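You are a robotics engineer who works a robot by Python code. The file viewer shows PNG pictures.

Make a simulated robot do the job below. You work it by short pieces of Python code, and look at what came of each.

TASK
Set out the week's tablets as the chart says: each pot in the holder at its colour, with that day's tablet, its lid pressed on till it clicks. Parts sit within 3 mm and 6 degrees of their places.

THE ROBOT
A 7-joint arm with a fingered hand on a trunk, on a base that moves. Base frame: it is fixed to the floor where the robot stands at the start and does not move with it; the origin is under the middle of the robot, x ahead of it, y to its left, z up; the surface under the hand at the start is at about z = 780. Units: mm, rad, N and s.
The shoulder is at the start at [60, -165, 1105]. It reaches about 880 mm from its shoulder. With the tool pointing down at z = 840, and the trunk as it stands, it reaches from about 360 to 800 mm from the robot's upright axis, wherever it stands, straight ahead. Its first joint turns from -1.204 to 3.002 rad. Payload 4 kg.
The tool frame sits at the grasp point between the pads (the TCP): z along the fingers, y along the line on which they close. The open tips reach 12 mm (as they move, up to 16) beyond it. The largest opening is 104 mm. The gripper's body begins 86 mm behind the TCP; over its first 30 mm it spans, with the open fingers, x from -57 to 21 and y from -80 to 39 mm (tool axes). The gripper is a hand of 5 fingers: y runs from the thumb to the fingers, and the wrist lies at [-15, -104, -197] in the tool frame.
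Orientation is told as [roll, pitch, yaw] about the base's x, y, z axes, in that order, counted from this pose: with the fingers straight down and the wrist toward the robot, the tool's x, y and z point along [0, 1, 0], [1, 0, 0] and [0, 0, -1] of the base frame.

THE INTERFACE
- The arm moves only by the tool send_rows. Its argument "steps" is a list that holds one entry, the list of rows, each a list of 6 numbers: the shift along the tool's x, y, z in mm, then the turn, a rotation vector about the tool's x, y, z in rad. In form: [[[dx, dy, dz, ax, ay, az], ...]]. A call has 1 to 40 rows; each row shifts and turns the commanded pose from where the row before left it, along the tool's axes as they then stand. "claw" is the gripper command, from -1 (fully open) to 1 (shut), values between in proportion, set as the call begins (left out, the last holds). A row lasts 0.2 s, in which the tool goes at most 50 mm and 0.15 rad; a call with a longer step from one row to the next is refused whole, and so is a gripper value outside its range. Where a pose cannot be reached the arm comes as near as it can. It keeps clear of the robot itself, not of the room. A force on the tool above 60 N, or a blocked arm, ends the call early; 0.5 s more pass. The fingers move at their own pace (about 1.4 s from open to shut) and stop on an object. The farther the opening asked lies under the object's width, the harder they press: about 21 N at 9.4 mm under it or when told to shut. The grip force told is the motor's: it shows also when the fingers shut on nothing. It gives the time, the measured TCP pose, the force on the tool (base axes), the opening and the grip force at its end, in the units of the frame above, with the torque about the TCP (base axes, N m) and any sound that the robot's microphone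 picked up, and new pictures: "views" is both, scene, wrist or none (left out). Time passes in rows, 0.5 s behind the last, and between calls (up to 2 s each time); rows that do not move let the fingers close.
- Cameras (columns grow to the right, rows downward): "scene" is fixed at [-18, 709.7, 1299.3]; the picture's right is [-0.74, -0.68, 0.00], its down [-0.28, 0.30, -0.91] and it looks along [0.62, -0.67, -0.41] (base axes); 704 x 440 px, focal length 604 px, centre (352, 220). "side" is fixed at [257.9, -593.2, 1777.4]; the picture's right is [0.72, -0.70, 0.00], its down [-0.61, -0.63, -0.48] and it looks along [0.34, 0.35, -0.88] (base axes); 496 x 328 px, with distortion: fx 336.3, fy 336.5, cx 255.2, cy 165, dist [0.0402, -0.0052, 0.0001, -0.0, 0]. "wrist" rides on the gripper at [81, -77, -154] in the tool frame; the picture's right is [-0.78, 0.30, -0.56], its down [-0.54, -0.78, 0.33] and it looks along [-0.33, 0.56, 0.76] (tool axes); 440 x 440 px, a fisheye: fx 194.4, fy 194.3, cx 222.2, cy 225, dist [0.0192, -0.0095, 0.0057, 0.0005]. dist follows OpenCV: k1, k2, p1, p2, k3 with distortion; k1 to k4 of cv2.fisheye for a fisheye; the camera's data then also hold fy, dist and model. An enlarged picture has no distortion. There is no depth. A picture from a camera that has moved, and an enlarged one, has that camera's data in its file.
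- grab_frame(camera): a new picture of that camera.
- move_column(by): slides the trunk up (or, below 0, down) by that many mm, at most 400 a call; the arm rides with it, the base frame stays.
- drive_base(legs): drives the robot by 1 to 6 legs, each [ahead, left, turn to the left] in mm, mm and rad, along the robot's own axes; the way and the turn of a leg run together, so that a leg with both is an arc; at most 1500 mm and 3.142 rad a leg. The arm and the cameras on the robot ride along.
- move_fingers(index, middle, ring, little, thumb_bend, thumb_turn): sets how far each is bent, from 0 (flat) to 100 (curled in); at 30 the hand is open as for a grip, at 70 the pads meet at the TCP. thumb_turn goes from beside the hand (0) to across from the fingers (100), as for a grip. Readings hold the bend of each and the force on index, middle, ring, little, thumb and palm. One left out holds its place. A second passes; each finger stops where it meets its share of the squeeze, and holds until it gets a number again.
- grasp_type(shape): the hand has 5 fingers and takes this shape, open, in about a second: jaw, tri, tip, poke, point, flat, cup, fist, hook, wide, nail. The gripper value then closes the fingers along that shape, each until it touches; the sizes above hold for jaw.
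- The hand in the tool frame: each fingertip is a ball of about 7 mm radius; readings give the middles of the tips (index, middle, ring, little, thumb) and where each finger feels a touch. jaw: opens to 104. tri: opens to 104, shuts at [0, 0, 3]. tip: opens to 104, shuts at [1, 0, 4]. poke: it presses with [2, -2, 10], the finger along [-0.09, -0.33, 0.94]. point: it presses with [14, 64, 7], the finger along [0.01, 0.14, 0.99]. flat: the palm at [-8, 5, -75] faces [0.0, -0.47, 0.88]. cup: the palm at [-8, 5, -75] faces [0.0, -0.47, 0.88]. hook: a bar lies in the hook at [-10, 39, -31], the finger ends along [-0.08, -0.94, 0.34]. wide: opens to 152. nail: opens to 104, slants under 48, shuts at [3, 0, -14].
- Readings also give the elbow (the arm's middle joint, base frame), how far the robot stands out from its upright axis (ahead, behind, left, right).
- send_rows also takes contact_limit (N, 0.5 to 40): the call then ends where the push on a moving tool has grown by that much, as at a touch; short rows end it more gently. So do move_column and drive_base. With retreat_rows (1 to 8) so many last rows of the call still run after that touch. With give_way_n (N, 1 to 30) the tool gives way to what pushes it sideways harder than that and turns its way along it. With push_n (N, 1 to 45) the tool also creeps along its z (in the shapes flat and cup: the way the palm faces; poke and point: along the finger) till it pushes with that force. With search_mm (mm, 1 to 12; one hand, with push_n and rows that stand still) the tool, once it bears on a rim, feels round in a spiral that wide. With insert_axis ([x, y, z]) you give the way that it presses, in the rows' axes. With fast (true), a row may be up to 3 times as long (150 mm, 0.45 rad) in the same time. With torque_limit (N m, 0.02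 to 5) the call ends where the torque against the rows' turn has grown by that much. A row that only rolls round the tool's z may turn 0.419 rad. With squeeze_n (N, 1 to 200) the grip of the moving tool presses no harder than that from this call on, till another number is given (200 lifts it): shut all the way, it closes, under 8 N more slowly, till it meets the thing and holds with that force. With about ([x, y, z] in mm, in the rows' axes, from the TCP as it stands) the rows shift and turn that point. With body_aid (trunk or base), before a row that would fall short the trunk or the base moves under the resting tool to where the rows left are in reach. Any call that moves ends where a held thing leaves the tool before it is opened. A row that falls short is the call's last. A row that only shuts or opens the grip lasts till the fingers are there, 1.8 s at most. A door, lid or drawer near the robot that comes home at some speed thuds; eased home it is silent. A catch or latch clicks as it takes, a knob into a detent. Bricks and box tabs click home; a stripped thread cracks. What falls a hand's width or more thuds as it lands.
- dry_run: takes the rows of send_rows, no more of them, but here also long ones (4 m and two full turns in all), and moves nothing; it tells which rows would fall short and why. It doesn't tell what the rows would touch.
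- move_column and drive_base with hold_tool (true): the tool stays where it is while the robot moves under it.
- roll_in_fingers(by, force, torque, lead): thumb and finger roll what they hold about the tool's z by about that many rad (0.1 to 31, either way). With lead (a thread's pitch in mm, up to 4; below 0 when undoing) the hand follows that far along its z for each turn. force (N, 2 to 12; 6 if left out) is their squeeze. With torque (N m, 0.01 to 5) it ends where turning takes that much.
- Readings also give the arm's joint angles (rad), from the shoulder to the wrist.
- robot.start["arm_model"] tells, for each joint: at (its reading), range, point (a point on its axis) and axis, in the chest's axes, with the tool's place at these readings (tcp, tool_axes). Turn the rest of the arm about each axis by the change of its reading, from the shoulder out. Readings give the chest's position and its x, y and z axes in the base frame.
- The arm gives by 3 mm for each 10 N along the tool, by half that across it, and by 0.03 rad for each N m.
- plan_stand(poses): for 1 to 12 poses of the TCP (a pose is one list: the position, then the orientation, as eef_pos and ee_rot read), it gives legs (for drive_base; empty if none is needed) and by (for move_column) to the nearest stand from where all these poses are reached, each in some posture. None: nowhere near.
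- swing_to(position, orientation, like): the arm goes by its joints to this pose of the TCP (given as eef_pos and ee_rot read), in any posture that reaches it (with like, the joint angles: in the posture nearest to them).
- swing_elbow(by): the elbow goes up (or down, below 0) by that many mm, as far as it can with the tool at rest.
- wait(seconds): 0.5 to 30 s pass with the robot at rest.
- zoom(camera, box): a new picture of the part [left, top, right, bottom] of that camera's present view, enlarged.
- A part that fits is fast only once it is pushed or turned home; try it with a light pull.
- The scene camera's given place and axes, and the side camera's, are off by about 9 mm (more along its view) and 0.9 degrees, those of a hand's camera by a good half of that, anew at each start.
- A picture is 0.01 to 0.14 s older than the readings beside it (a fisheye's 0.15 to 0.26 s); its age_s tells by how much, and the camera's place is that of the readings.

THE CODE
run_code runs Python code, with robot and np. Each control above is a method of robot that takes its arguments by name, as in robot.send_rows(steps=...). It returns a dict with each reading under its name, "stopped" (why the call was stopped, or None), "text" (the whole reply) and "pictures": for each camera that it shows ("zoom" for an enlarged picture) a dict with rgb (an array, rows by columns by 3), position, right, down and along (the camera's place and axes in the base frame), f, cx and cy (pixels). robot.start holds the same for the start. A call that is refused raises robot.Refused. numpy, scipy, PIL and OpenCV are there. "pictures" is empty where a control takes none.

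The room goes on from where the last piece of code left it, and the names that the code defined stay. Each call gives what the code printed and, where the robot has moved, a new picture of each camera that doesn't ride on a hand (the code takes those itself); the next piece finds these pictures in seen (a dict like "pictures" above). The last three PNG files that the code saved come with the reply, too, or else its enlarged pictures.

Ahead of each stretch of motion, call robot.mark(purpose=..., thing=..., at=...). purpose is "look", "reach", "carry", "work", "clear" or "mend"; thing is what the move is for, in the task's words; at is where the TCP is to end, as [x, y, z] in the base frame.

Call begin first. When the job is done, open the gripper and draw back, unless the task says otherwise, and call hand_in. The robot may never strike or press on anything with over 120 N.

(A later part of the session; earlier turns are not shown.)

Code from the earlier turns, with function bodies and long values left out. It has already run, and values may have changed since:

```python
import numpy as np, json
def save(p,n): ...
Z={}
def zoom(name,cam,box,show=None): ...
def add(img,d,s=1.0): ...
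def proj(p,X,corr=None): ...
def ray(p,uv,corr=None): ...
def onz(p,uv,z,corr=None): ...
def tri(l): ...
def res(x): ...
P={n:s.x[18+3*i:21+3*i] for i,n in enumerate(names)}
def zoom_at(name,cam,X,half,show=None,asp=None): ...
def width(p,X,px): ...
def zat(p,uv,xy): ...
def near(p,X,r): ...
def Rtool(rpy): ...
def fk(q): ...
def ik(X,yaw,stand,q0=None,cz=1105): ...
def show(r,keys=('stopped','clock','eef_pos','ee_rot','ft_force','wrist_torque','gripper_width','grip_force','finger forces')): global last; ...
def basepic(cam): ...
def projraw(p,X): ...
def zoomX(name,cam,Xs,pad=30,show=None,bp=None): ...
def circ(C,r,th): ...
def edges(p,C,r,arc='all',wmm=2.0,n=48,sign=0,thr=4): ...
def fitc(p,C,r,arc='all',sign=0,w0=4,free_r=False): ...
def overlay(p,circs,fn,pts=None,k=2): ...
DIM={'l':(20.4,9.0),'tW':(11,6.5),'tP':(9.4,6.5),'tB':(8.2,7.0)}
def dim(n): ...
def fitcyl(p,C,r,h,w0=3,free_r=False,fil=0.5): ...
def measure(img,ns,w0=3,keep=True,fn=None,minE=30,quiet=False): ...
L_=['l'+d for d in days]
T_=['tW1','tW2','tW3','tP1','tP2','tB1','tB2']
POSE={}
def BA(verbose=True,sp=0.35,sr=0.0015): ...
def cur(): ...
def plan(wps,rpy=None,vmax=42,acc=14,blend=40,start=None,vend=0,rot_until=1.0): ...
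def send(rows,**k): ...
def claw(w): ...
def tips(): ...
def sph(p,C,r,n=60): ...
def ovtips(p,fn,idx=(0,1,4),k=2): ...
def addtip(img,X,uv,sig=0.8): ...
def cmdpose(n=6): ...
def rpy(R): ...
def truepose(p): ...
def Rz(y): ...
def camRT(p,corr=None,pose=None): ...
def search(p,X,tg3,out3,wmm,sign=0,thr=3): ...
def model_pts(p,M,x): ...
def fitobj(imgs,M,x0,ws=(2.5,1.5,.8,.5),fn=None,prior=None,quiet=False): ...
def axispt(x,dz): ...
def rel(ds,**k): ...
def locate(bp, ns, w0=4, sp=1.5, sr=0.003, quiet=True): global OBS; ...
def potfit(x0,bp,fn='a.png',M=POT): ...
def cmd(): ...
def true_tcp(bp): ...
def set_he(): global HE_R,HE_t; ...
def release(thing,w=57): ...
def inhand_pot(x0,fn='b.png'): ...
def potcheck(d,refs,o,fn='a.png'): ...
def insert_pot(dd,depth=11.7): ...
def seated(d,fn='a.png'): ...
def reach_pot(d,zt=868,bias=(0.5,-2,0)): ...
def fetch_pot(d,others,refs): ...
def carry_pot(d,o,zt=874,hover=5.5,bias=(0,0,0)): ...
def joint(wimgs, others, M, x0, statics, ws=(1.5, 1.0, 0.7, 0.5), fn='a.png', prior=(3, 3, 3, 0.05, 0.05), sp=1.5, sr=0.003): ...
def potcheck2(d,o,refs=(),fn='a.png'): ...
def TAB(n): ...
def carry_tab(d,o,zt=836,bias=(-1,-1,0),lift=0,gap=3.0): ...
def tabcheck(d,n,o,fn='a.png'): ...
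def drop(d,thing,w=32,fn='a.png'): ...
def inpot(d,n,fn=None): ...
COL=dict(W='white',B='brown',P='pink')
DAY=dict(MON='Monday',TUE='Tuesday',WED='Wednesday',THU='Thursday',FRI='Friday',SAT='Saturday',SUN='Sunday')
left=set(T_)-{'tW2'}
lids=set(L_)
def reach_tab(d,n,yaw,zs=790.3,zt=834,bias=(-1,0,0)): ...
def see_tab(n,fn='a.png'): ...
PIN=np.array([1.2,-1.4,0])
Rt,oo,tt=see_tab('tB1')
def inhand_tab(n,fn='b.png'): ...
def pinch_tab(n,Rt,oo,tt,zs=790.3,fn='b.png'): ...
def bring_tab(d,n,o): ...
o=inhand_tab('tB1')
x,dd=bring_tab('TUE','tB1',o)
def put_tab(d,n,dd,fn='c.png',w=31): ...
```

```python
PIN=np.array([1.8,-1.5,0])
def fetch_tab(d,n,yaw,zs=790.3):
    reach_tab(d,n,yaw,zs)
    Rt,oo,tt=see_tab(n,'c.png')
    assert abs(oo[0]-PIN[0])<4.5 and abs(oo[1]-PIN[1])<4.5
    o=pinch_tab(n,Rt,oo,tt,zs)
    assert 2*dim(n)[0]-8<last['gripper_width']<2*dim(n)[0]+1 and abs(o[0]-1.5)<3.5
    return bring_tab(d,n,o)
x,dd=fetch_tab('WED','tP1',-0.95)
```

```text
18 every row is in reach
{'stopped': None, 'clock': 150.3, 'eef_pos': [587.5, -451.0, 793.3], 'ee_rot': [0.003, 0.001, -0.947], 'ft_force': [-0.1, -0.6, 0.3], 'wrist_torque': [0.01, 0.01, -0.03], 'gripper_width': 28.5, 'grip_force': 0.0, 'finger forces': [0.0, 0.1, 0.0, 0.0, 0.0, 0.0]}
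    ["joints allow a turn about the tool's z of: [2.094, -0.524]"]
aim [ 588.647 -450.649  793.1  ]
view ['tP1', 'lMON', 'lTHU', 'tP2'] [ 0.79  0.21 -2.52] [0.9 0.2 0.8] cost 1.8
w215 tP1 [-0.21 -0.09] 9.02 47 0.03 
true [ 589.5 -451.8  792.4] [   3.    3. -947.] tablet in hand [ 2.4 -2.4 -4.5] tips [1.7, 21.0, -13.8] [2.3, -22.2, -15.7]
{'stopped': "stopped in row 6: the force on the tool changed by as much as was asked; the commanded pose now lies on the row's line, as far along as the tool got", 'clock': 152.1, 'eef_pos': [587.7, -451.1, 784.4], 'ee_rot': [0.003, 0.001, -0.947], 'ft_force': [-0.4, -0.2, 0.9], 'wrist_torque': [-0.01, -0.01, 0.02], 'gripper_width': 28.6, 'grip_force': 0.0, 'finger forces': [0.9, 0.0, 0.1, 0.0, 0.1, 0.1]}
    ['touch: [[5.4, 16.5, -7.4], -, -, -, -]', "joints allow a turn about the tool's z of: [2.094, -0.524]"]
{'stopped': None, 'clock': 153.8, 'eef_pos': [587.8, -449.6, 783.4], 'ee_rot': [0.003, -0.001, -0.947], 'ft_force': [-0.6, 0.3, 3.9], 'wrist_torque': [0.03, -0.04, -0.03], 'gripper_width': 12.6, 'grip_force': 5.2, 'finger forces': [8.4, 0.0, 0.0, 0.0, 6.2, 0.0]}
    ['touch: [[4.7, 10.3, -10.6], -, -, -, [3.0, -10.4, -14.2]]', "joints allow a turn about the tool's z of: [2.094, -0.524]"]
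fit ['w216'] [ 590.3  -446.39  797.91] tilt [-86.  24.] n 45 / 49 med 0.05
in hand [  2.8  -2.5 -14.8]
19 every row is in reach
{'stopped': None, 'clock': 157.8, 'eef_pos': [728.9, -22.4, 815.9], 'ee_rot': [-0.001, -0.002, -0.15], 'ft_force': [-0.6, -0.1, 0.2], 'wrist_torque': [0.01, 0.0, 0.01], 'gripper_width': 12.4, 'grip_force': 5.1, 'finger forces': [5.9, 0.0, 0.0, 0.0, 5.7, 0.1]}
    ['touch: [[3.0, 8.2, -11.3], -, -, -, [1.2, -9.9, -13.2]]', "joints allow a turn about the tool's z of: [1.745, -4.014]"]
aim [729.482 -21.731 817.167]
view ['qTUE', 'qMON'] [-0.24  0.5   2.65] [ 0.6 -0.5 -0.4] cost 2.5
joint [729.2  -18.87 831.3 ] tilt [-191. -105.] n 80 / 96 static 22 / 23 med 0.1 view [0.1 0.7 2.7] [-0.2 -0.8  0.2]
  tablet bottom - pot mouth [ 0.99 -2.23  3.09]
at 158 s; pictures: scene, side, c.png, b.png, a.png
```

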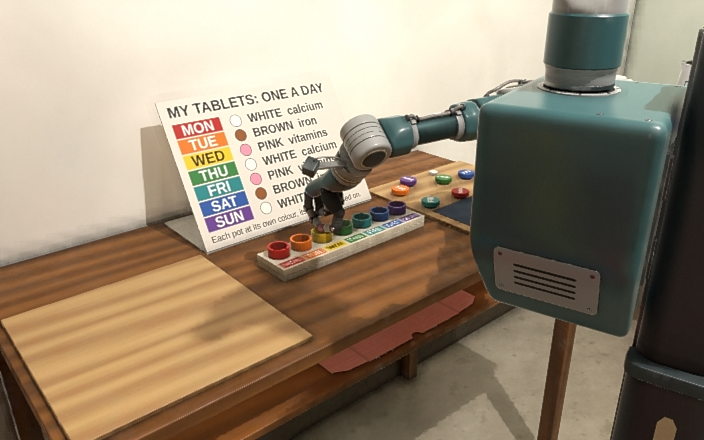

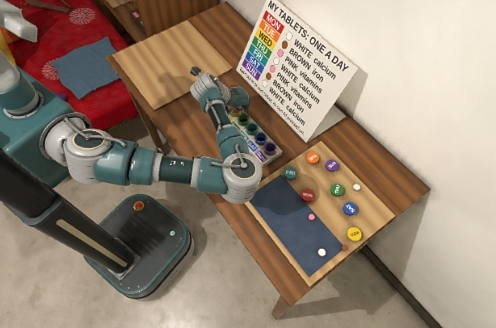

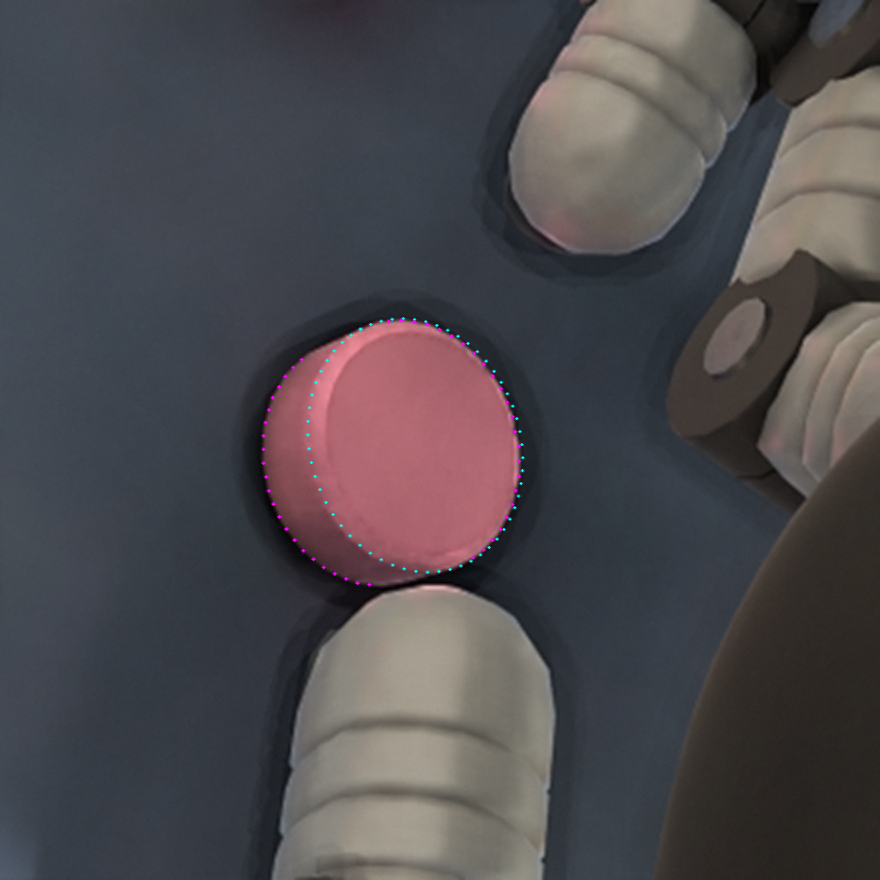

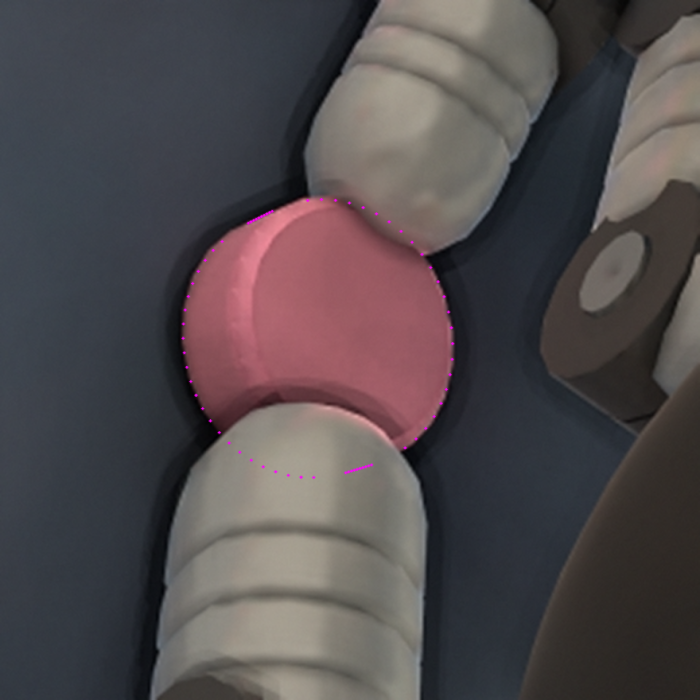

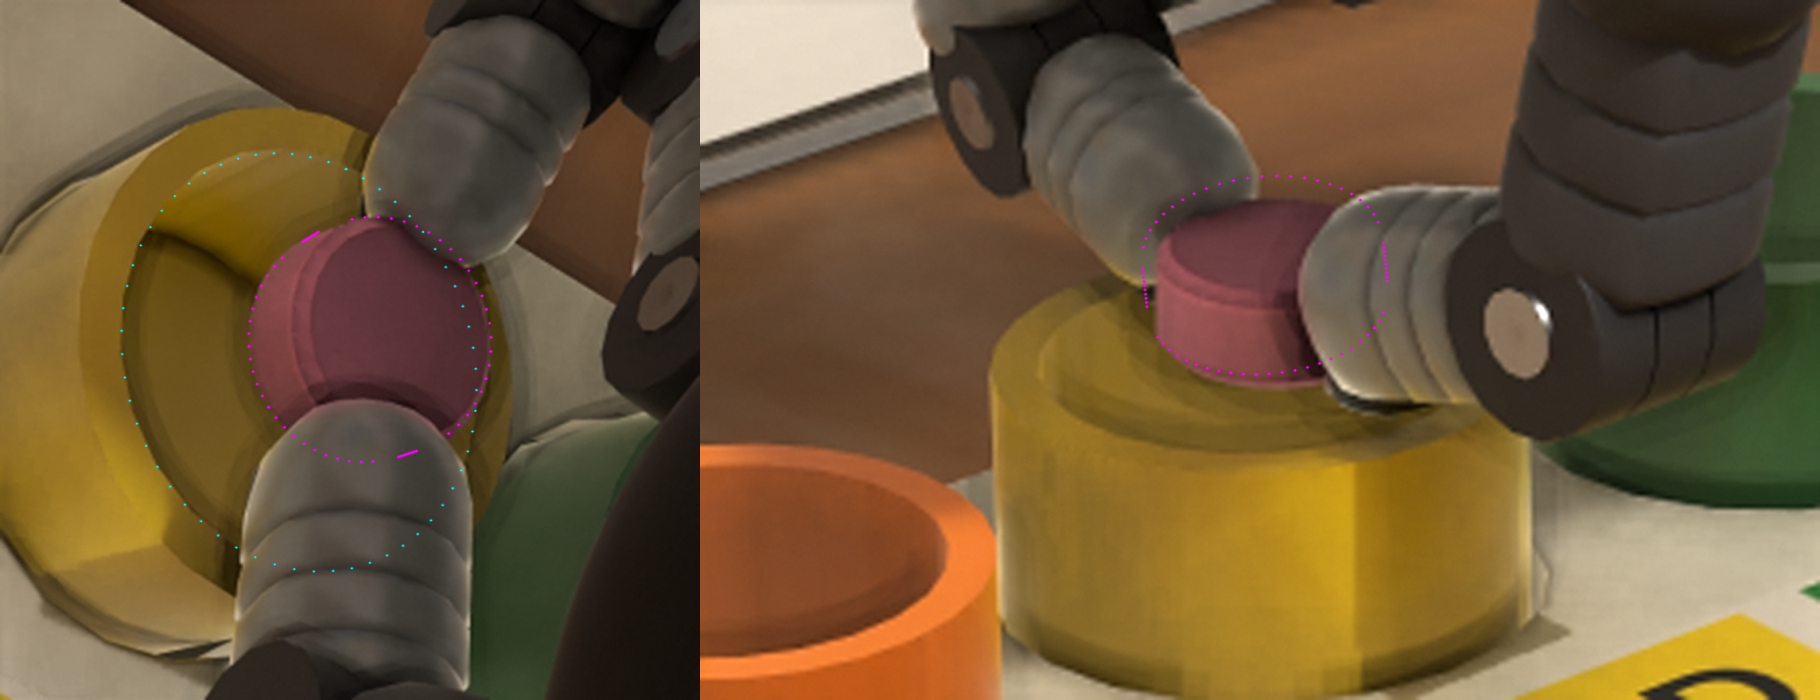

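```python
def tabcheck(d,n,o,fn='a.png'):
    bp=basepic('wrist'); key=tuple(np.round(bp['position'],1)); POSE[key]=np.zeros(6)
    tt,Rt=true_tcp(bp); x0=np.r_[tt+Rt@o,0,0]
    k=len(Z); w='w%d'%k; s='s%d'%k; zoomX(w,'wrist',[x0[:3],P['q'+d]],26,bp=bp); zoomX(s,'scene',[x0[:3],P['q'+d]],32)
    xq=fitobj([w],dict(c=[(16.33,0,'near',1),(19.9,0,'near',0)]),np.r_[P['q'+d],0,0],ws=(2.5,1.5,1,.6),prior=[2,2,.01,1e-4,1e-4],quiet=True); POSE[key]=np.r_[P['q'+d]-xq[:3],0,0,0]
    tt,Rt=true_tcp(bp); x0=np.r_[tt+Rt@o,-.05,-.05]
    xw=fitobj([w],TAB(n),x0,ws=(2.5,1.5,1,.6),prior=[2,2,.1,.05,.05],quiet=True)
    R,t=camRT(Z[w]); u=(xw[:3]-t)/np.linalg.norm(xw[:3]-t); best=None
    for sft in np.arange(-4,4.1,.5):
        x=xw+np.r_[u*sft,0,0]; Rm,G=model_pts(Z[s],TAB(n),x); sc=0
        for L,tg,oo_,sign in G:
            X=L@Rm.T+x[:3]; a=proj(Z[s],X+.4*oo_@Rm.T+[0,0,0]); b=proj(Z[s],X-.4*oo_@Rm.T); im=Z[s]['rgb'].astype(float)
            E=search(Z[s],X,tg@Rm.T,oo_@Rm.T,.5,sign); sc+=len(E)
        if best is None or sc>best[0]: best=(sc,sft)
    POSE[key]=POSE[key]+np.r_[u*best[1],0,0,0]
    x=joint([w],[s],TAB(n),xw+np.r_[u*best[1],0,0],[(w,P['q'+d],16.33,(-1.3,1.3),1)],ws=(1.2,.8,.6),fn=fn,prior=(2,2,2,.05,.05))
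    dd=axispt(x,-dim(n)[1]/2)-P['q'+d]-[0,0,dim(n)[1]/2]; print('  shift',best,'tablet bottom - pot mouth',dd.round(2)); return x,dd
x,dd=tabcheck('WED','tP1',np.array([2.8,-2.5,-14.8]))
```

```text
joint [729.27 -20.25 829.46] tilt [-111. -107.] n 98 / 125 static 18 / 23 med 0.071 view [ 0.8 -0.7 -0.1] [-0.7 -0.2 -0.3]
  shift (36, np.float64(2.0)) tablet bottom - pot mouth [ 0.73 -2.74  1.13]
at 158 s; pictures: a.png
```

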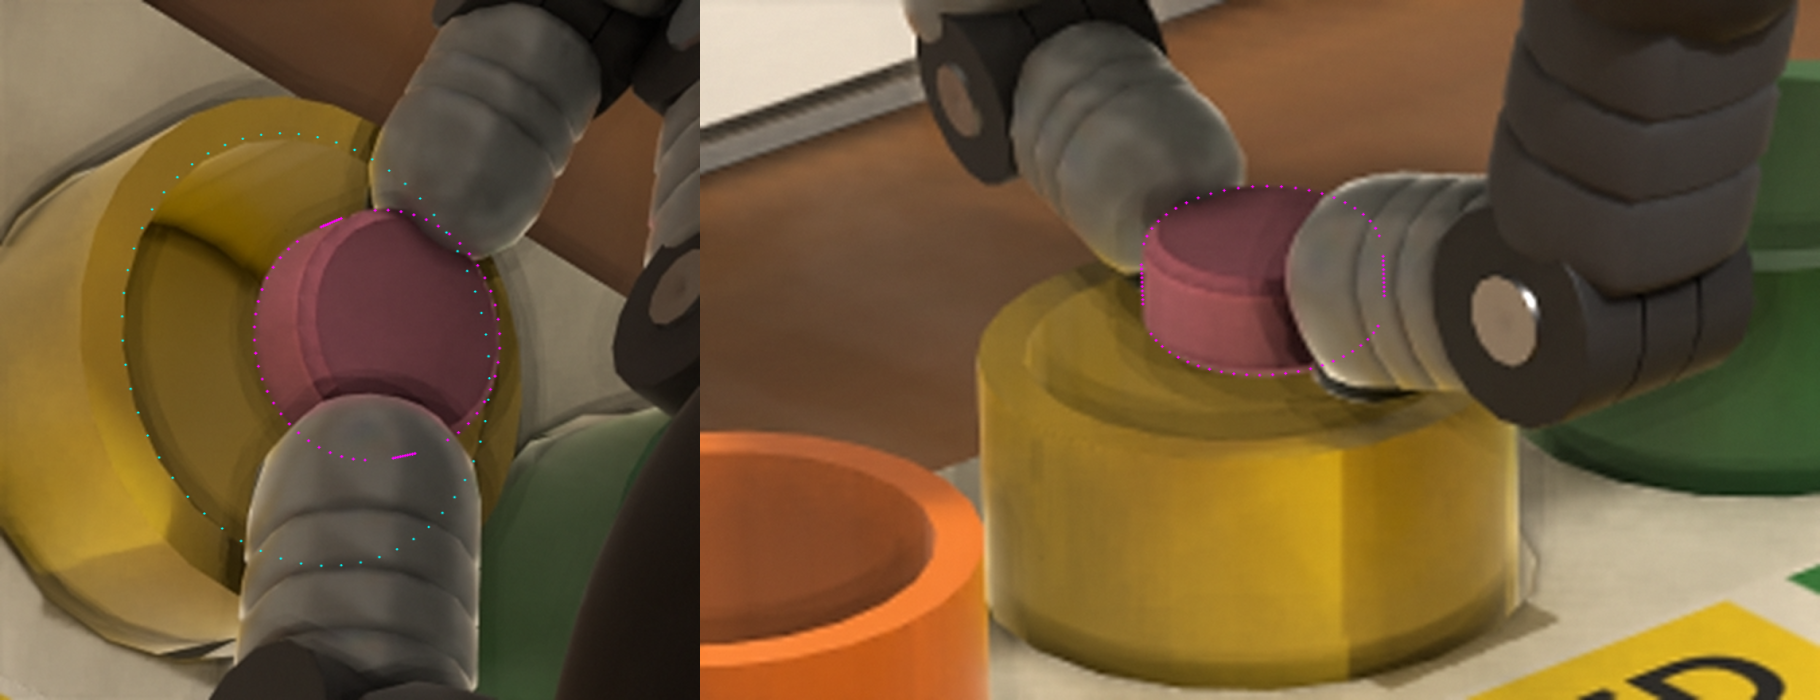

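```python
put_tab('WED','tP1',dd*[1,.85,1],'d.png',w=31.6)
def bring_tab(d,n,o):
    robot.mark(purpose='carry',thing='%s tablet for %s'%(COL[n[1]],DAY[d]),at=[float(P['q'+d][0]),float(P['q'+d][1]),817.])
    r=carry_tab(d,o,lift=1,bias=(-2.2,1.0,.8)); assert not r['stopped']; left.discard(n)
    return tabcheck(d,n,o)
def fetch_tab(d,n,yaw,zs=790.3):
    reach_tab(d,n,yaw,zs)
    Rt,oo,tt=see_tab(n,None)
    assert abs(oo[0]-PIN[0])<4.5 and abs(oo[1]-PIN[1])<4.5
    o=pinch_tab(n,Rt,oo,tt,zs)
    assert 2*dim(n)[0]-8<last['gripper_width']<2*dim(n)[0]+1 and abs(o[0]-1.5)<3.5
    return bring_tab(d,n,o)
PIN=np.array([1.3,-1.8,0])
x,dd=fetch_tab('THU','tW3',-0.6)
```

```text
{'stopped': None, 'clock': 158.4, 'eef_pos': [728.5, -19.8, 816.5], 'ee_rot': [-0.001, -0.002, -0.15], 'ft_force': [-0.2, 0.6, -0.2], 'wrist_torque': [0.02, 0.02, -0.01], 'gripper_width': 12.4, 'grip_force': 4.8, 'finger forces': [5.9, 0.1, 0.1, 0.0, 5.7, 0.0]}
    ['touch: [[3.8, 7.5, -11.3], -, -, -, [1.3, -9.5, -13.0]]', "joints allow a turn about the tool's z of: [1.745, -4.014]"]
{'stopped': None, 'clock': 159.9, 'eef_pos': [728.5, -19.9, 816.5], 'ee_rot': [-0.001, -0.002, -0.15], 'ft_force': [-0.8, -0.5, 0.3], 'wrist_torque': [0.02, 0.0, 0.03], 'gripper_width': 30.3, 'grip_force': 0.1, 'finger forces': [0.0, 0.0, 0.0, 0.0, 0.0, 0.1]}
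    ['mean force: [0.07, -0.03, -0.07]', "joints allow a turn about the tool's z of: [1.745, -4.014]"]
tablet in pot off centre [ 2.2 -0.7] 24
19 every row is in reach
{'stopped': None, 'clock': 164.9, 'eef_pos': [572.0, -560.5, 795.3], 'ee_rot': [0.001, -0.002, -0.601], 'ft_force': [0.5, -0.2, -1.2], 'wrist_torque': [-0.03, 0.0, -0.02], 'gripper_width': 30.3, 'grip_force': 0.0, 'finger forces': [0.0, 0.0, 0.1, 0.0, 0.0, 0.0]}
    ["joints allow a turn about the tool's z of: [0.0, 0.0]"]
aim [ 570.934 -560.202  793.1  ]
view ['tW3', 'lMON', 'lSAT', 'lTHU', 'lWED', 'tP2'] [-1.03 -0.05 -0.97] [-0.   1.9  0.7] cost 9.8
w230 tW3 [-0.32  0.07] 10.53 48 0.03 
true [ 571.5 -561.   792.8] [  -0.    1. -602.] tablet in hand [ 2.1 -2.2 -4.1] tips [1.6, 23.0, -13.0] [2.2, -23.7, -14.9]
{'stopped': "stopped in row 6: the force on the tool changed by as much as was asked; the commanded pose now lies on the row's line, as far along as the tool got", 'clock': 166.8, 'eef_pos': [571.4, -558.9, 784.8], 'ee_rot': [0.002, -0.002, -0.601], 'ft_force': [0.3, -0.4, 0.0], 'wrist_torque': [0.01, -0.04, -0.02], 'gripper_width': 30.8, 'grip_force': 0.1, 'finger forces': [0.9, 0.0, 0.0, 0.1, 0.0, 0.1]}
    ['touch: [[6.4, 18.2, -6.4], -, -, -, -]', "joints allow a turn about the tool's z of: [0.0, 0.0]"]
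{'stopped': None, 'clock': 168.6, 'eef_pos': [571.6, -559.1, 783.8], 'ee_rot': [0.002, -0.003, -0.601], 'ft_force': [-0.9, -0.5, 3.6], 'wrist_torque': [-0.02, -0.07, 0.01], 'gripper_width': 16.1, 'grip_force': 4.7, 'finger forces': [8.1, 0.0, 0.0, 0.1, 6.6, 0.0]}
    ['touch: [[2.6, 11.0, -9.5], -, -, -, [1.9, -11.0, -13.4]]', "joints allow a turn about the tool's z of: [0.0, 0.0]"]
fit ['w231'] [ 571.76 -557.75  799.15] tilt [-55.  -0.] n 45 / 48 med 0.036
in hand [  1.   -2.2 -14.8]
21 every row is in reach
{'stopped': None, 'clock': 173.7, 'eef_pos': [722.9, -69.4, 816.9], 'ee_rot': [0.004, 0.002, -0.144], 'ft_force': [-0.3, 0.0, 0.2], 'wrist_torque': [0.0, 0.0, 0.0], 'gripper_width': 16.4, 'grip_force': 5.4, 'finger forces': [5.2, 0.0, 0.0, 0.0, 5.1, 0.1]}
    ['touch: [[2.3, 9.5, -10.7], -, -, -, [2.6, -11.1, -13.2]]', "joints allow a turn about the tool's z of: [1.745, -4.014]"]
aim [722.727 -68.591 817.47 ]
joint [722.35 -67.23 830.63] tilt [-66. -84.] n 106 / 118 static 16 / 18 med 0.062 view [-1.1  1.2  0.4] [-0.1 -0.2  0. ]
  shift (49, np.float64(1.0)) tablet bottom - pot mouth [-0.26  0.84  2.27]
at 174 s; pictures: scene, side, d.png, b.png, a.png
```

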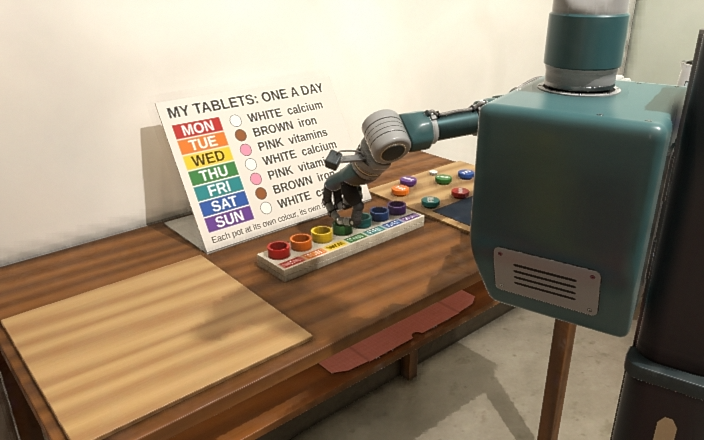

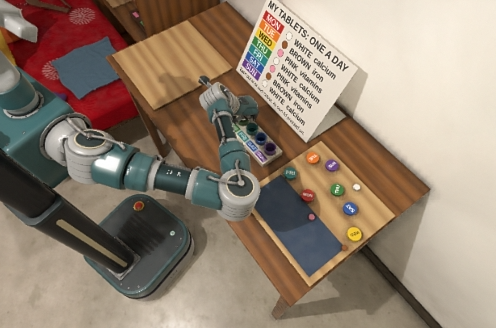

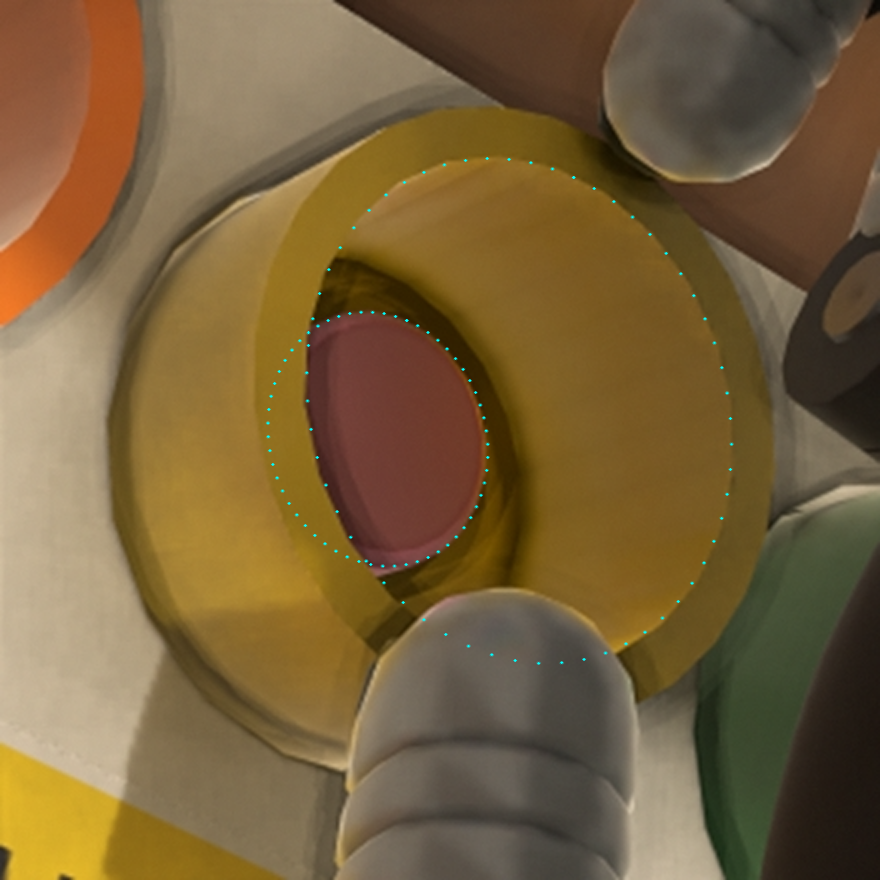

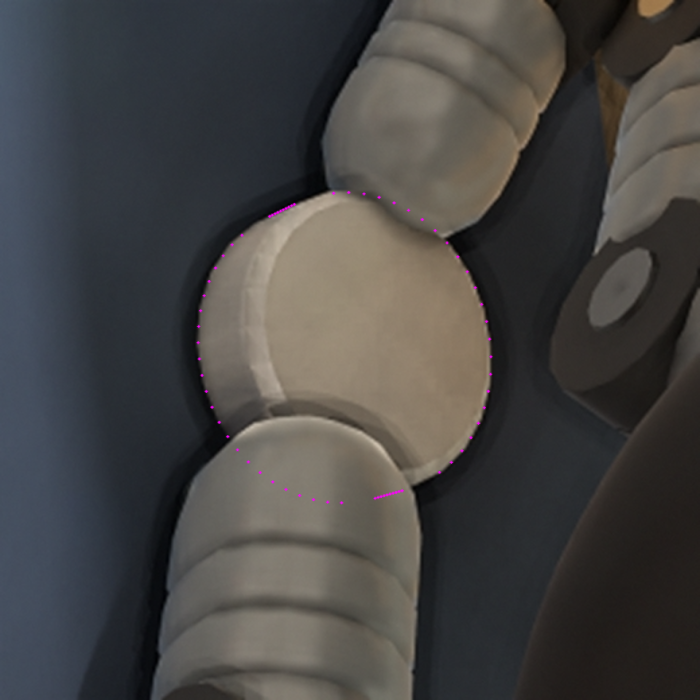

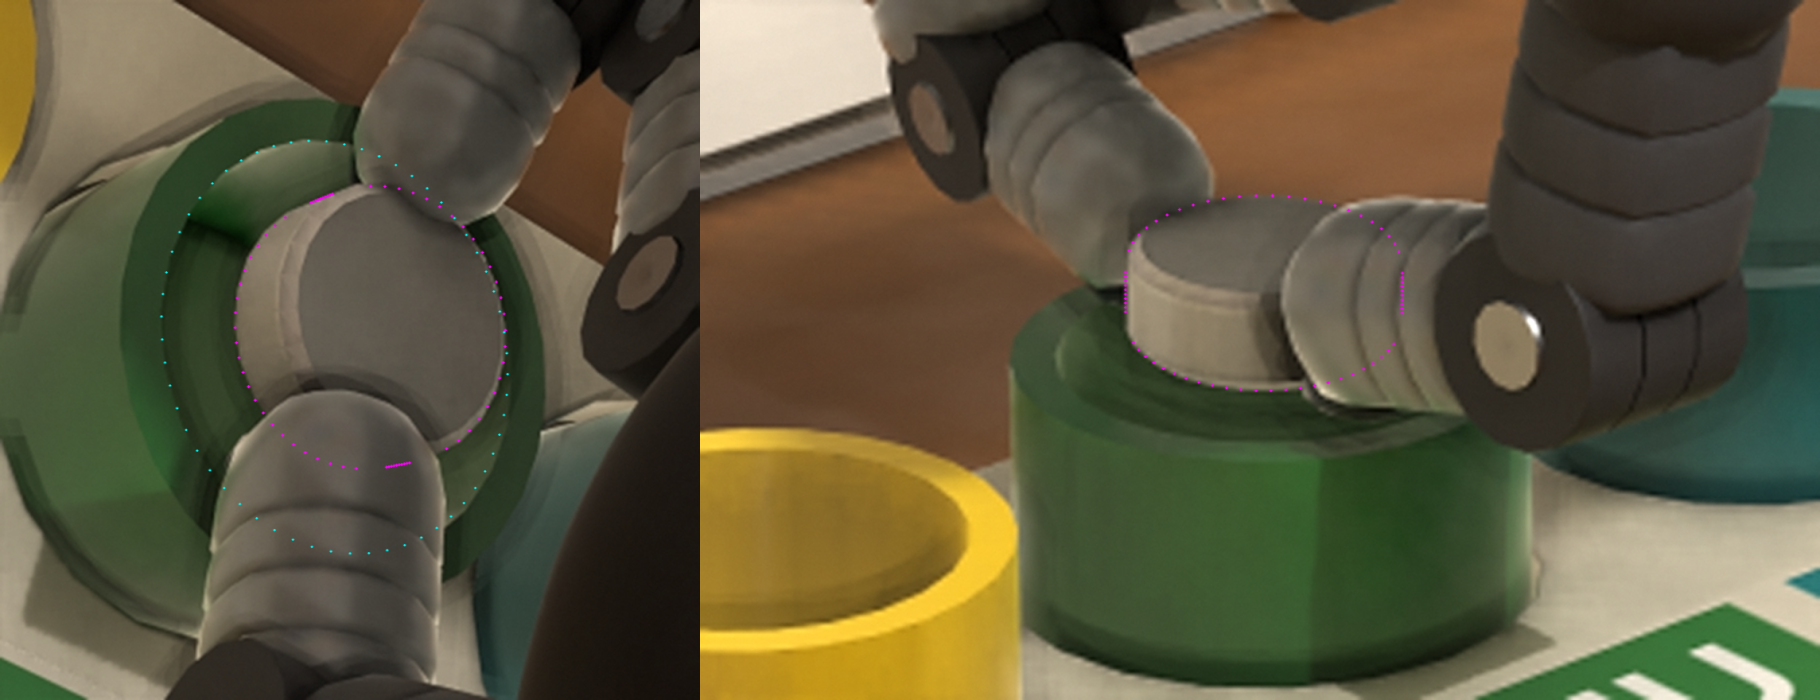

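```python
put_tab('THU','tW3',dd,'d.png',w=31.6)
x,dd=fetch_tab('FRI','tP2',-0.45)
```

```text
{'stopped': None, 'clock': 175.2, 'eef_pos': [722.9, -69.2, 816.9], 'ee_rot': [0.004, 0.002, -0.144], 'ft_force': [-0.1, -0.2, -0.8], 'wrist_torque': [0.01, 0.01, -0.01], 'gripper_width': 30.5, 'grip_force': 0.0, 'finger forces': [0.0, 0.0, 0.0, 0.1, 0.0, 0.0]}
    ['mean force: [0.05, -0.22, -0.28]', "joints allow a turn about the tool's z of: [1.745, -4.014]"]
tablet in pot off centre [ 0.4 -0.8] 24
16 every row is in reach
{'stopped': None, 'clock': 178.8, 'eef_pos': [629.5, -470.7, 792.9], 'ee_rot': [-0.003, 0.002, -0.449], 'ft_force': [-0.7, -0.8, 0.0], 'wrist_torque': [0.01, 0.0, -0.02], 'gripper_width': 29.5, 'grip_force': 0.1, 'finger forces': [0.0, 0.1, 0.1, 0.0, 0.0, 0.0]}
    ["joints allow a turn about the tool's z of: [2.967, 0.0]"]
aim [ 631.084 -469.163  793.1  ]
view ['tP2', 'lFRI', 'lMON', 'lSUN', 'lTHU', 'lTUE'] [0.1  1.16 0.81] [ 0.3 -0.1  1. ] cost 0.7
w241 tP2 [-0.01  0.02] 9.02 47 0.03 
true [ 631.9 -469.3  792.5] [  -3.    2. -451.] tablet in hand [ 1.5 -1.7 -4.3] tips [1.5, 21.7, -13.6] [2.3, -21.8, -14.1]
{'stopped': "stopped in row 6: the force on the tool changed by as much as was asked; the commanded pose now lies on the row's line, as far along as the tool got", 'clock': 180.6, 'eef_pos': [631.8, -469.2, 783.0], 'ee_rot': [-0.001, 0.0, -0.449], 'ft_force': [0.6, -0.8, 1.4], 'wrist_torque': [-0.01, -0.04, -0.02], 'gripper_width': 29.4, 'grip_force': 0.1, 'finger forces': [1.8, 0.1, 0.1, 0.1, 0.1, 0.1]}
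    ['touch: [[4.0, 17.5, -6.1], -, -, -, -]', "joints allow a turn about the tool's z of: [3.316, 0.0]"]
{'stopped': None, 'clock': 182.5, 'eef_pos': [630.9, -469.8, 783.5], 'ee_rot': [-0.001, -0.002, -0.45], 'ft_force': [0.0, -1.1, 3.8], 'wrist_torque': [0.0, -0.05, -0.01], 'gripper_width': 13.6, 'grip_force': 5.0, 'finger forces': [8.2, 0.1, 0.1, 0.1, 5.8, 0.0]}
    ['touch: [[4.5, 10.9, -10.6], -, -, -, [2.7, -10.3, -12.7]]', "joints allow a turn about the tool's z of: [3.316, 0.0]"]
fit ['w242'] [ 632.27 -468.17  798.23] tilt [-94. -10.] n 45 / 48 med 0.044
in hand [  2.4  -2.1 -14.8]
17 every row is in reach
{'stopped': None, 'clock': 186.1, 'eef_pos': [716.1, -119.4, 817.2], 'ee_rot': [-0.002, 0.002, -0.153], 'ft_force': [0.3, 0.5, 0.8], 'wrist_torque': [0.04, -0.03, 0.0], 'gripper_width': 13.2, 'grip_force': 6.2, 'finger forces': [4.5, 0.0, 0.0, 0.1, 4.2, 0.0]}
    ['touch: [[2.3, 8.2, -12.1], -, -, -, [2.6, -9.3, -12.6]]', "joints allow a turn about the tool's z of: [1.92, -3.84]"]
aim [ 715.943 -119.031  817.469]
joint [ 716.74 -116.93  829.66] tilt [-125.  -91.] n 103 / 120 static 19 / 24 med 0.068 view [ 1.8 -1.7 -1. ] [-0.3  0.2  0. ]
  shift (41, np.float64(4.0)) tablet bottom - pot mouth [0.65 0.04 1.33]
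at 186 s; pictures: scene, side, d.png, b.png, a.png
```

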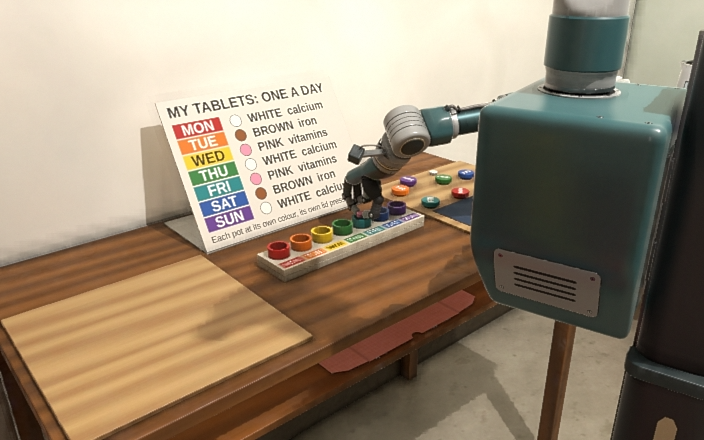

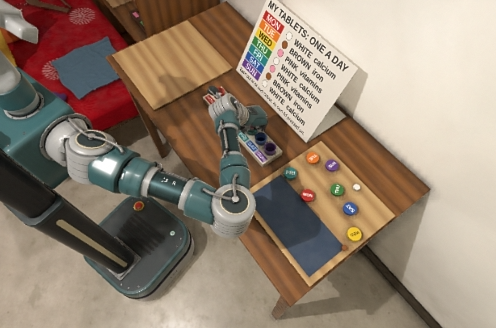

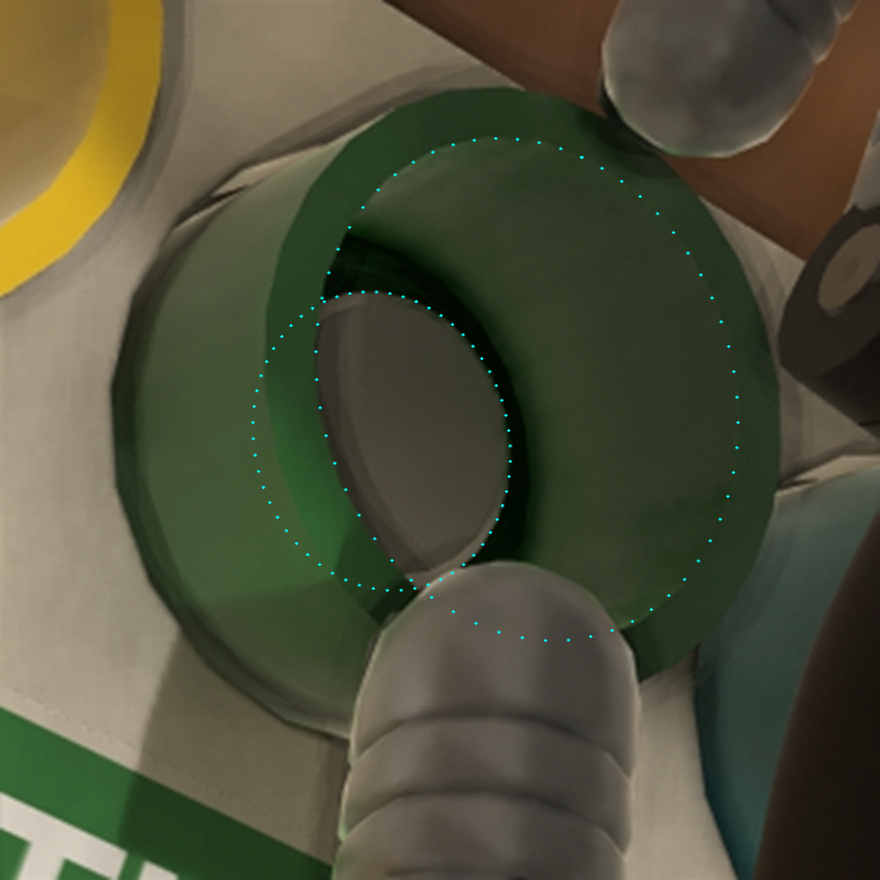

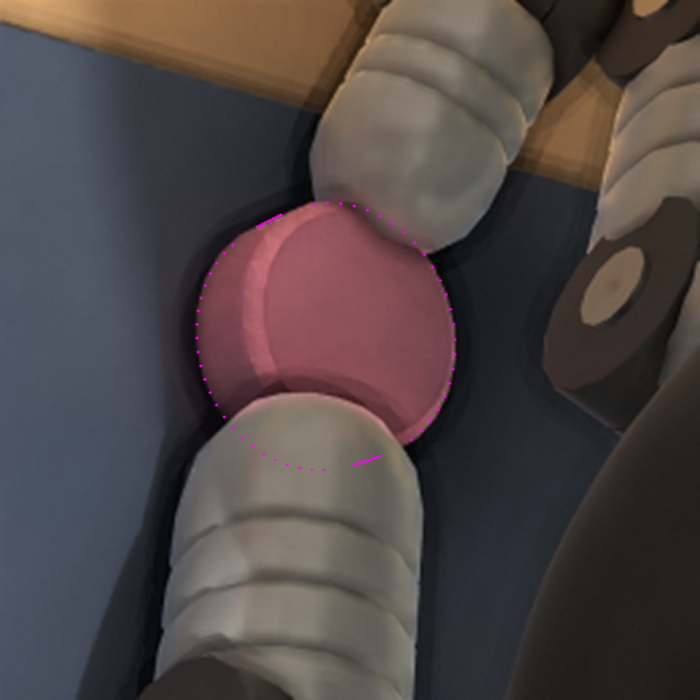

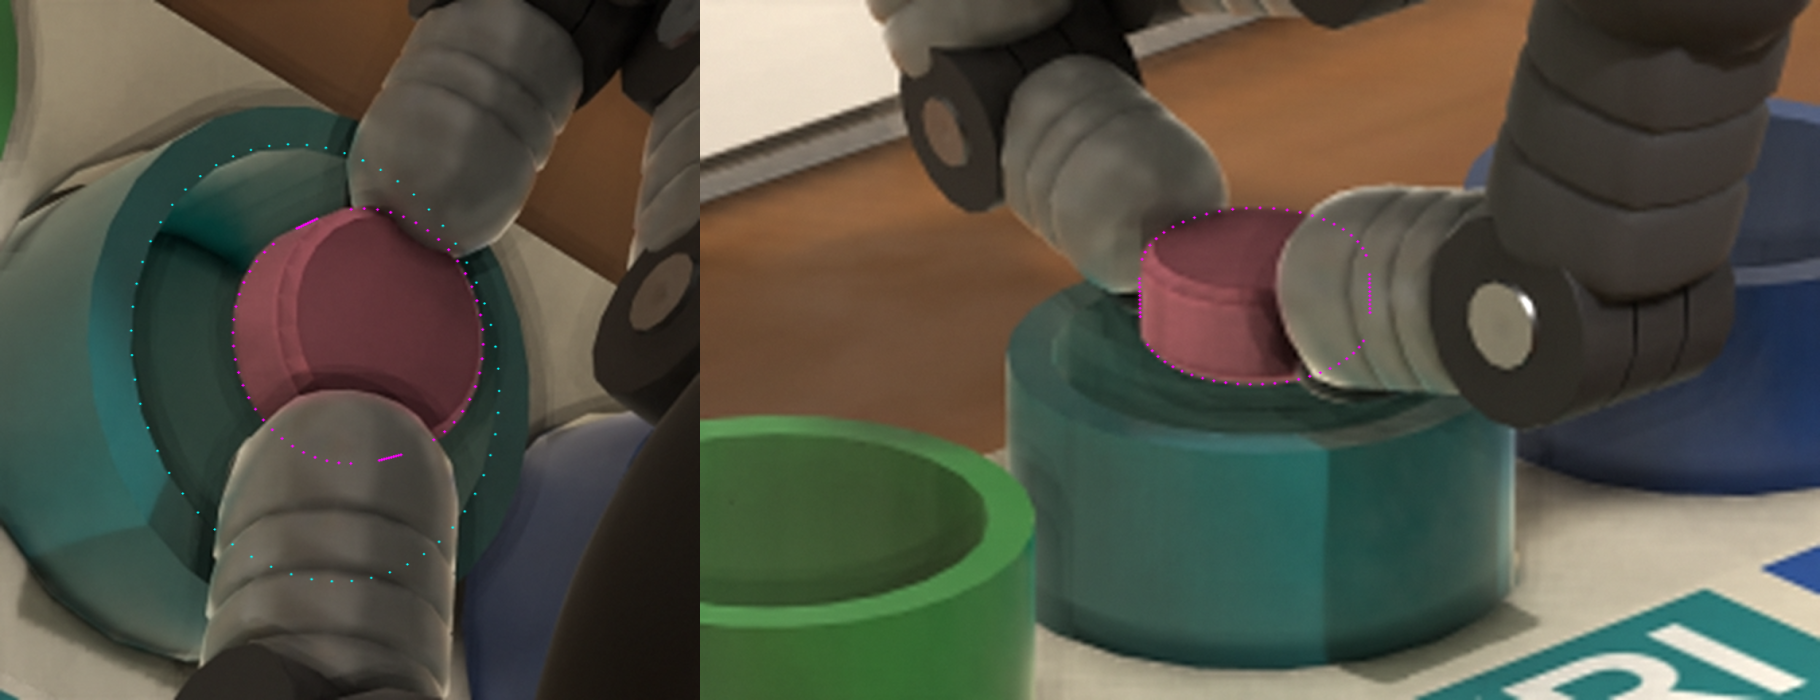

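```python
put_tab('FRI','tP2',dd,'d.png',w=30)
reach_tab('SAT','tB2',-0.72)
Rt,oo,tt=see_tab('tB2','a.png')
```

```text
{'stopped': None, 'clock': 187.6, 'eef_pos': [716.3, -119.4, 817.7], 'ee_rot': [-0.002, 0.002, -0.153], 'ft_force': [0.2, -0.6, -0.4], 'wrist_torque': [0.0, 0.02, 0.02], 'gripper_width': 29.8, 'grip_force': 0.1, 'finger forces': [0.1, 0.1, 0.0, 0.0, 0.0, 0.0]}
    ['mean force: [-0.06, -0.02, -0.1]', "joints allow a turn about the tool's z of: [1.92, -3.84]"]
tablet in pot off centre [1.1 0.1] 24
17 every row is in reach
{'stopped': None, 'clock': 191.7, 'eef_pos': [626.8, -597.1, 792.3], 'ee_rot': [0.002, 0.001, -0.723], 'ft_force': [0.0, -1.0, 0.4], 'wrist_torque': [-0.01, -0.03, -0.02], 'gripper_width': 26.5, 'grip_force': 0.1, 'finger forces': [0.0, 0.0, 0.0, 0.0, 0.1, 0.0]}
    ["joints allow a turn about the tool's z of: [1.745, 0.0]"]
aim [ 627.38  -596.729  793.1  ]
view ['tB2', 'lSAT', 'lTHU', 'lWED', 'tW1'] [-0.48  1.18  0.21] [0.1 0.6 0.8] cost 6.3
w251 tB2 [-0.08 -0.15] 8.14 44 0.04 
true [ 628.7 -596.9  792.6] [   0.    1. -723.] tablet in hand [ 1.1 -2.1 -4.5] tips [2.0, 20.5, -14.2] [1.9, -20.1, -15.2]
at 192 s; pictures: scene, side, d.png, a.png
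```

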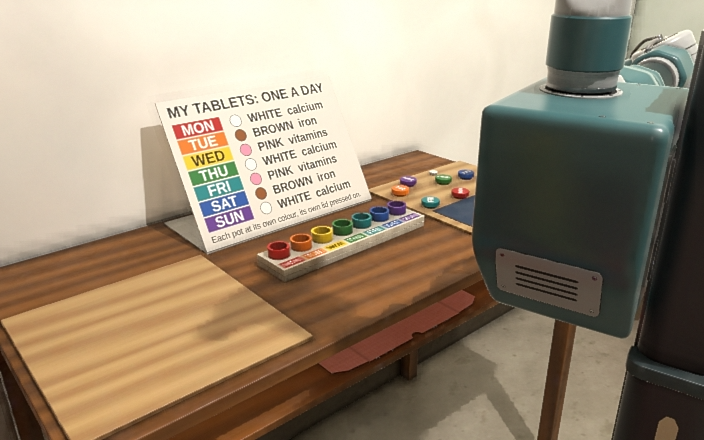

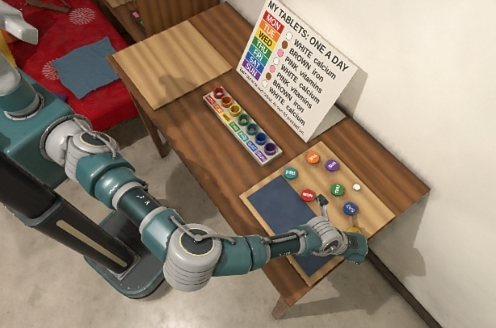

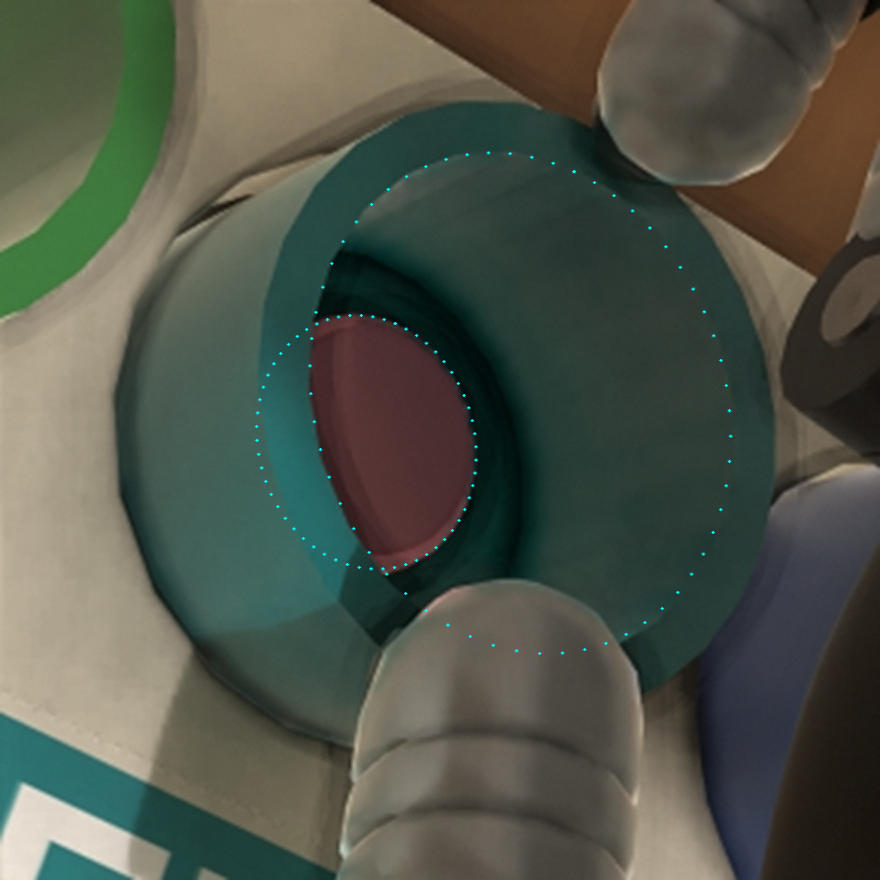

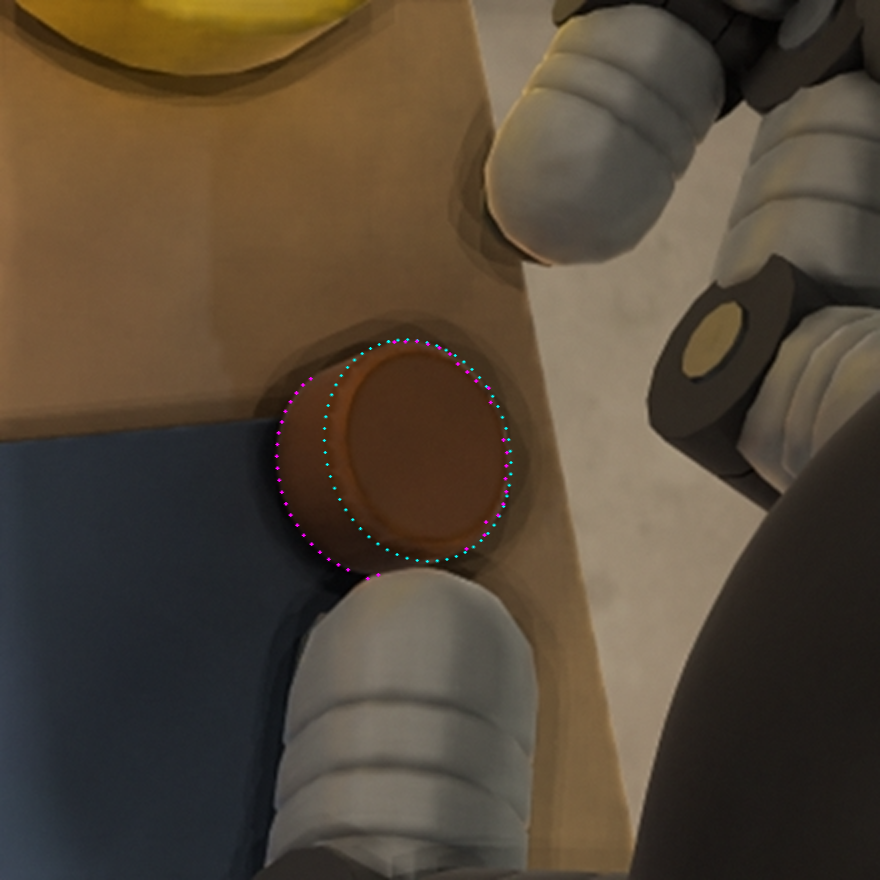

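```python
o=pinch_tab('tB2',Rt,oo,tt)
```

```text
{'stopped': "stopped in row 6: the force on the tool changed by as much as was asked; the commanded pose now lies on the row's line, as far along as the tool got", 'clock': 193.5, 'eef_pos': [626.9, -597.5, 782.3], 'ee_rot': [0.0, 0.001, -0.723], 'ft_force': [0.3, 0.4, 0.4], 'wrist_torque': [0.0, 0.05, 0.05], 'gripper_width': 26.5, 'grip_force': 0.1, 'finger forces': [0.0, 0.0, 0.0, 0.1, 0.5, 0.0]}
    ['touch: [-, -, -, -, [2.2, -20.9, -7.2]]', "joints allow a turn about the tool's z of: [1.745, 0.0]"]
{'stopped': None, 'clock': 195.4, 'eef_pos': [627.0, -596.0, 781.7], 'ee_rot': [0.002, -0.001, -0.723], 'ft_force': [-0.6, -0.7, 4.3], 'wrist_torque': [0.02, 0.04, 0.0], 'gripper_width': 10.5, 'grip_force': 4.9, 'finger forces': [6.0, 0.0, 0.0, 0.0, 8.4, 0.1]}
    ['touch: [[4.3, 7.1, -14.7], -, -, -, [3.2, -9.8, -13.6]]', "joints allow a turn about the tool's z of: [1.745, 0.0]"]
fit ['w252'] [ 628.12 -593.75  796.36] tilt [-119.    1.] n 42 / 48 med 0.063
in hand [  2.8  -1.9 -15.3]
at 195 s; pictures: scene, side, b.png
```

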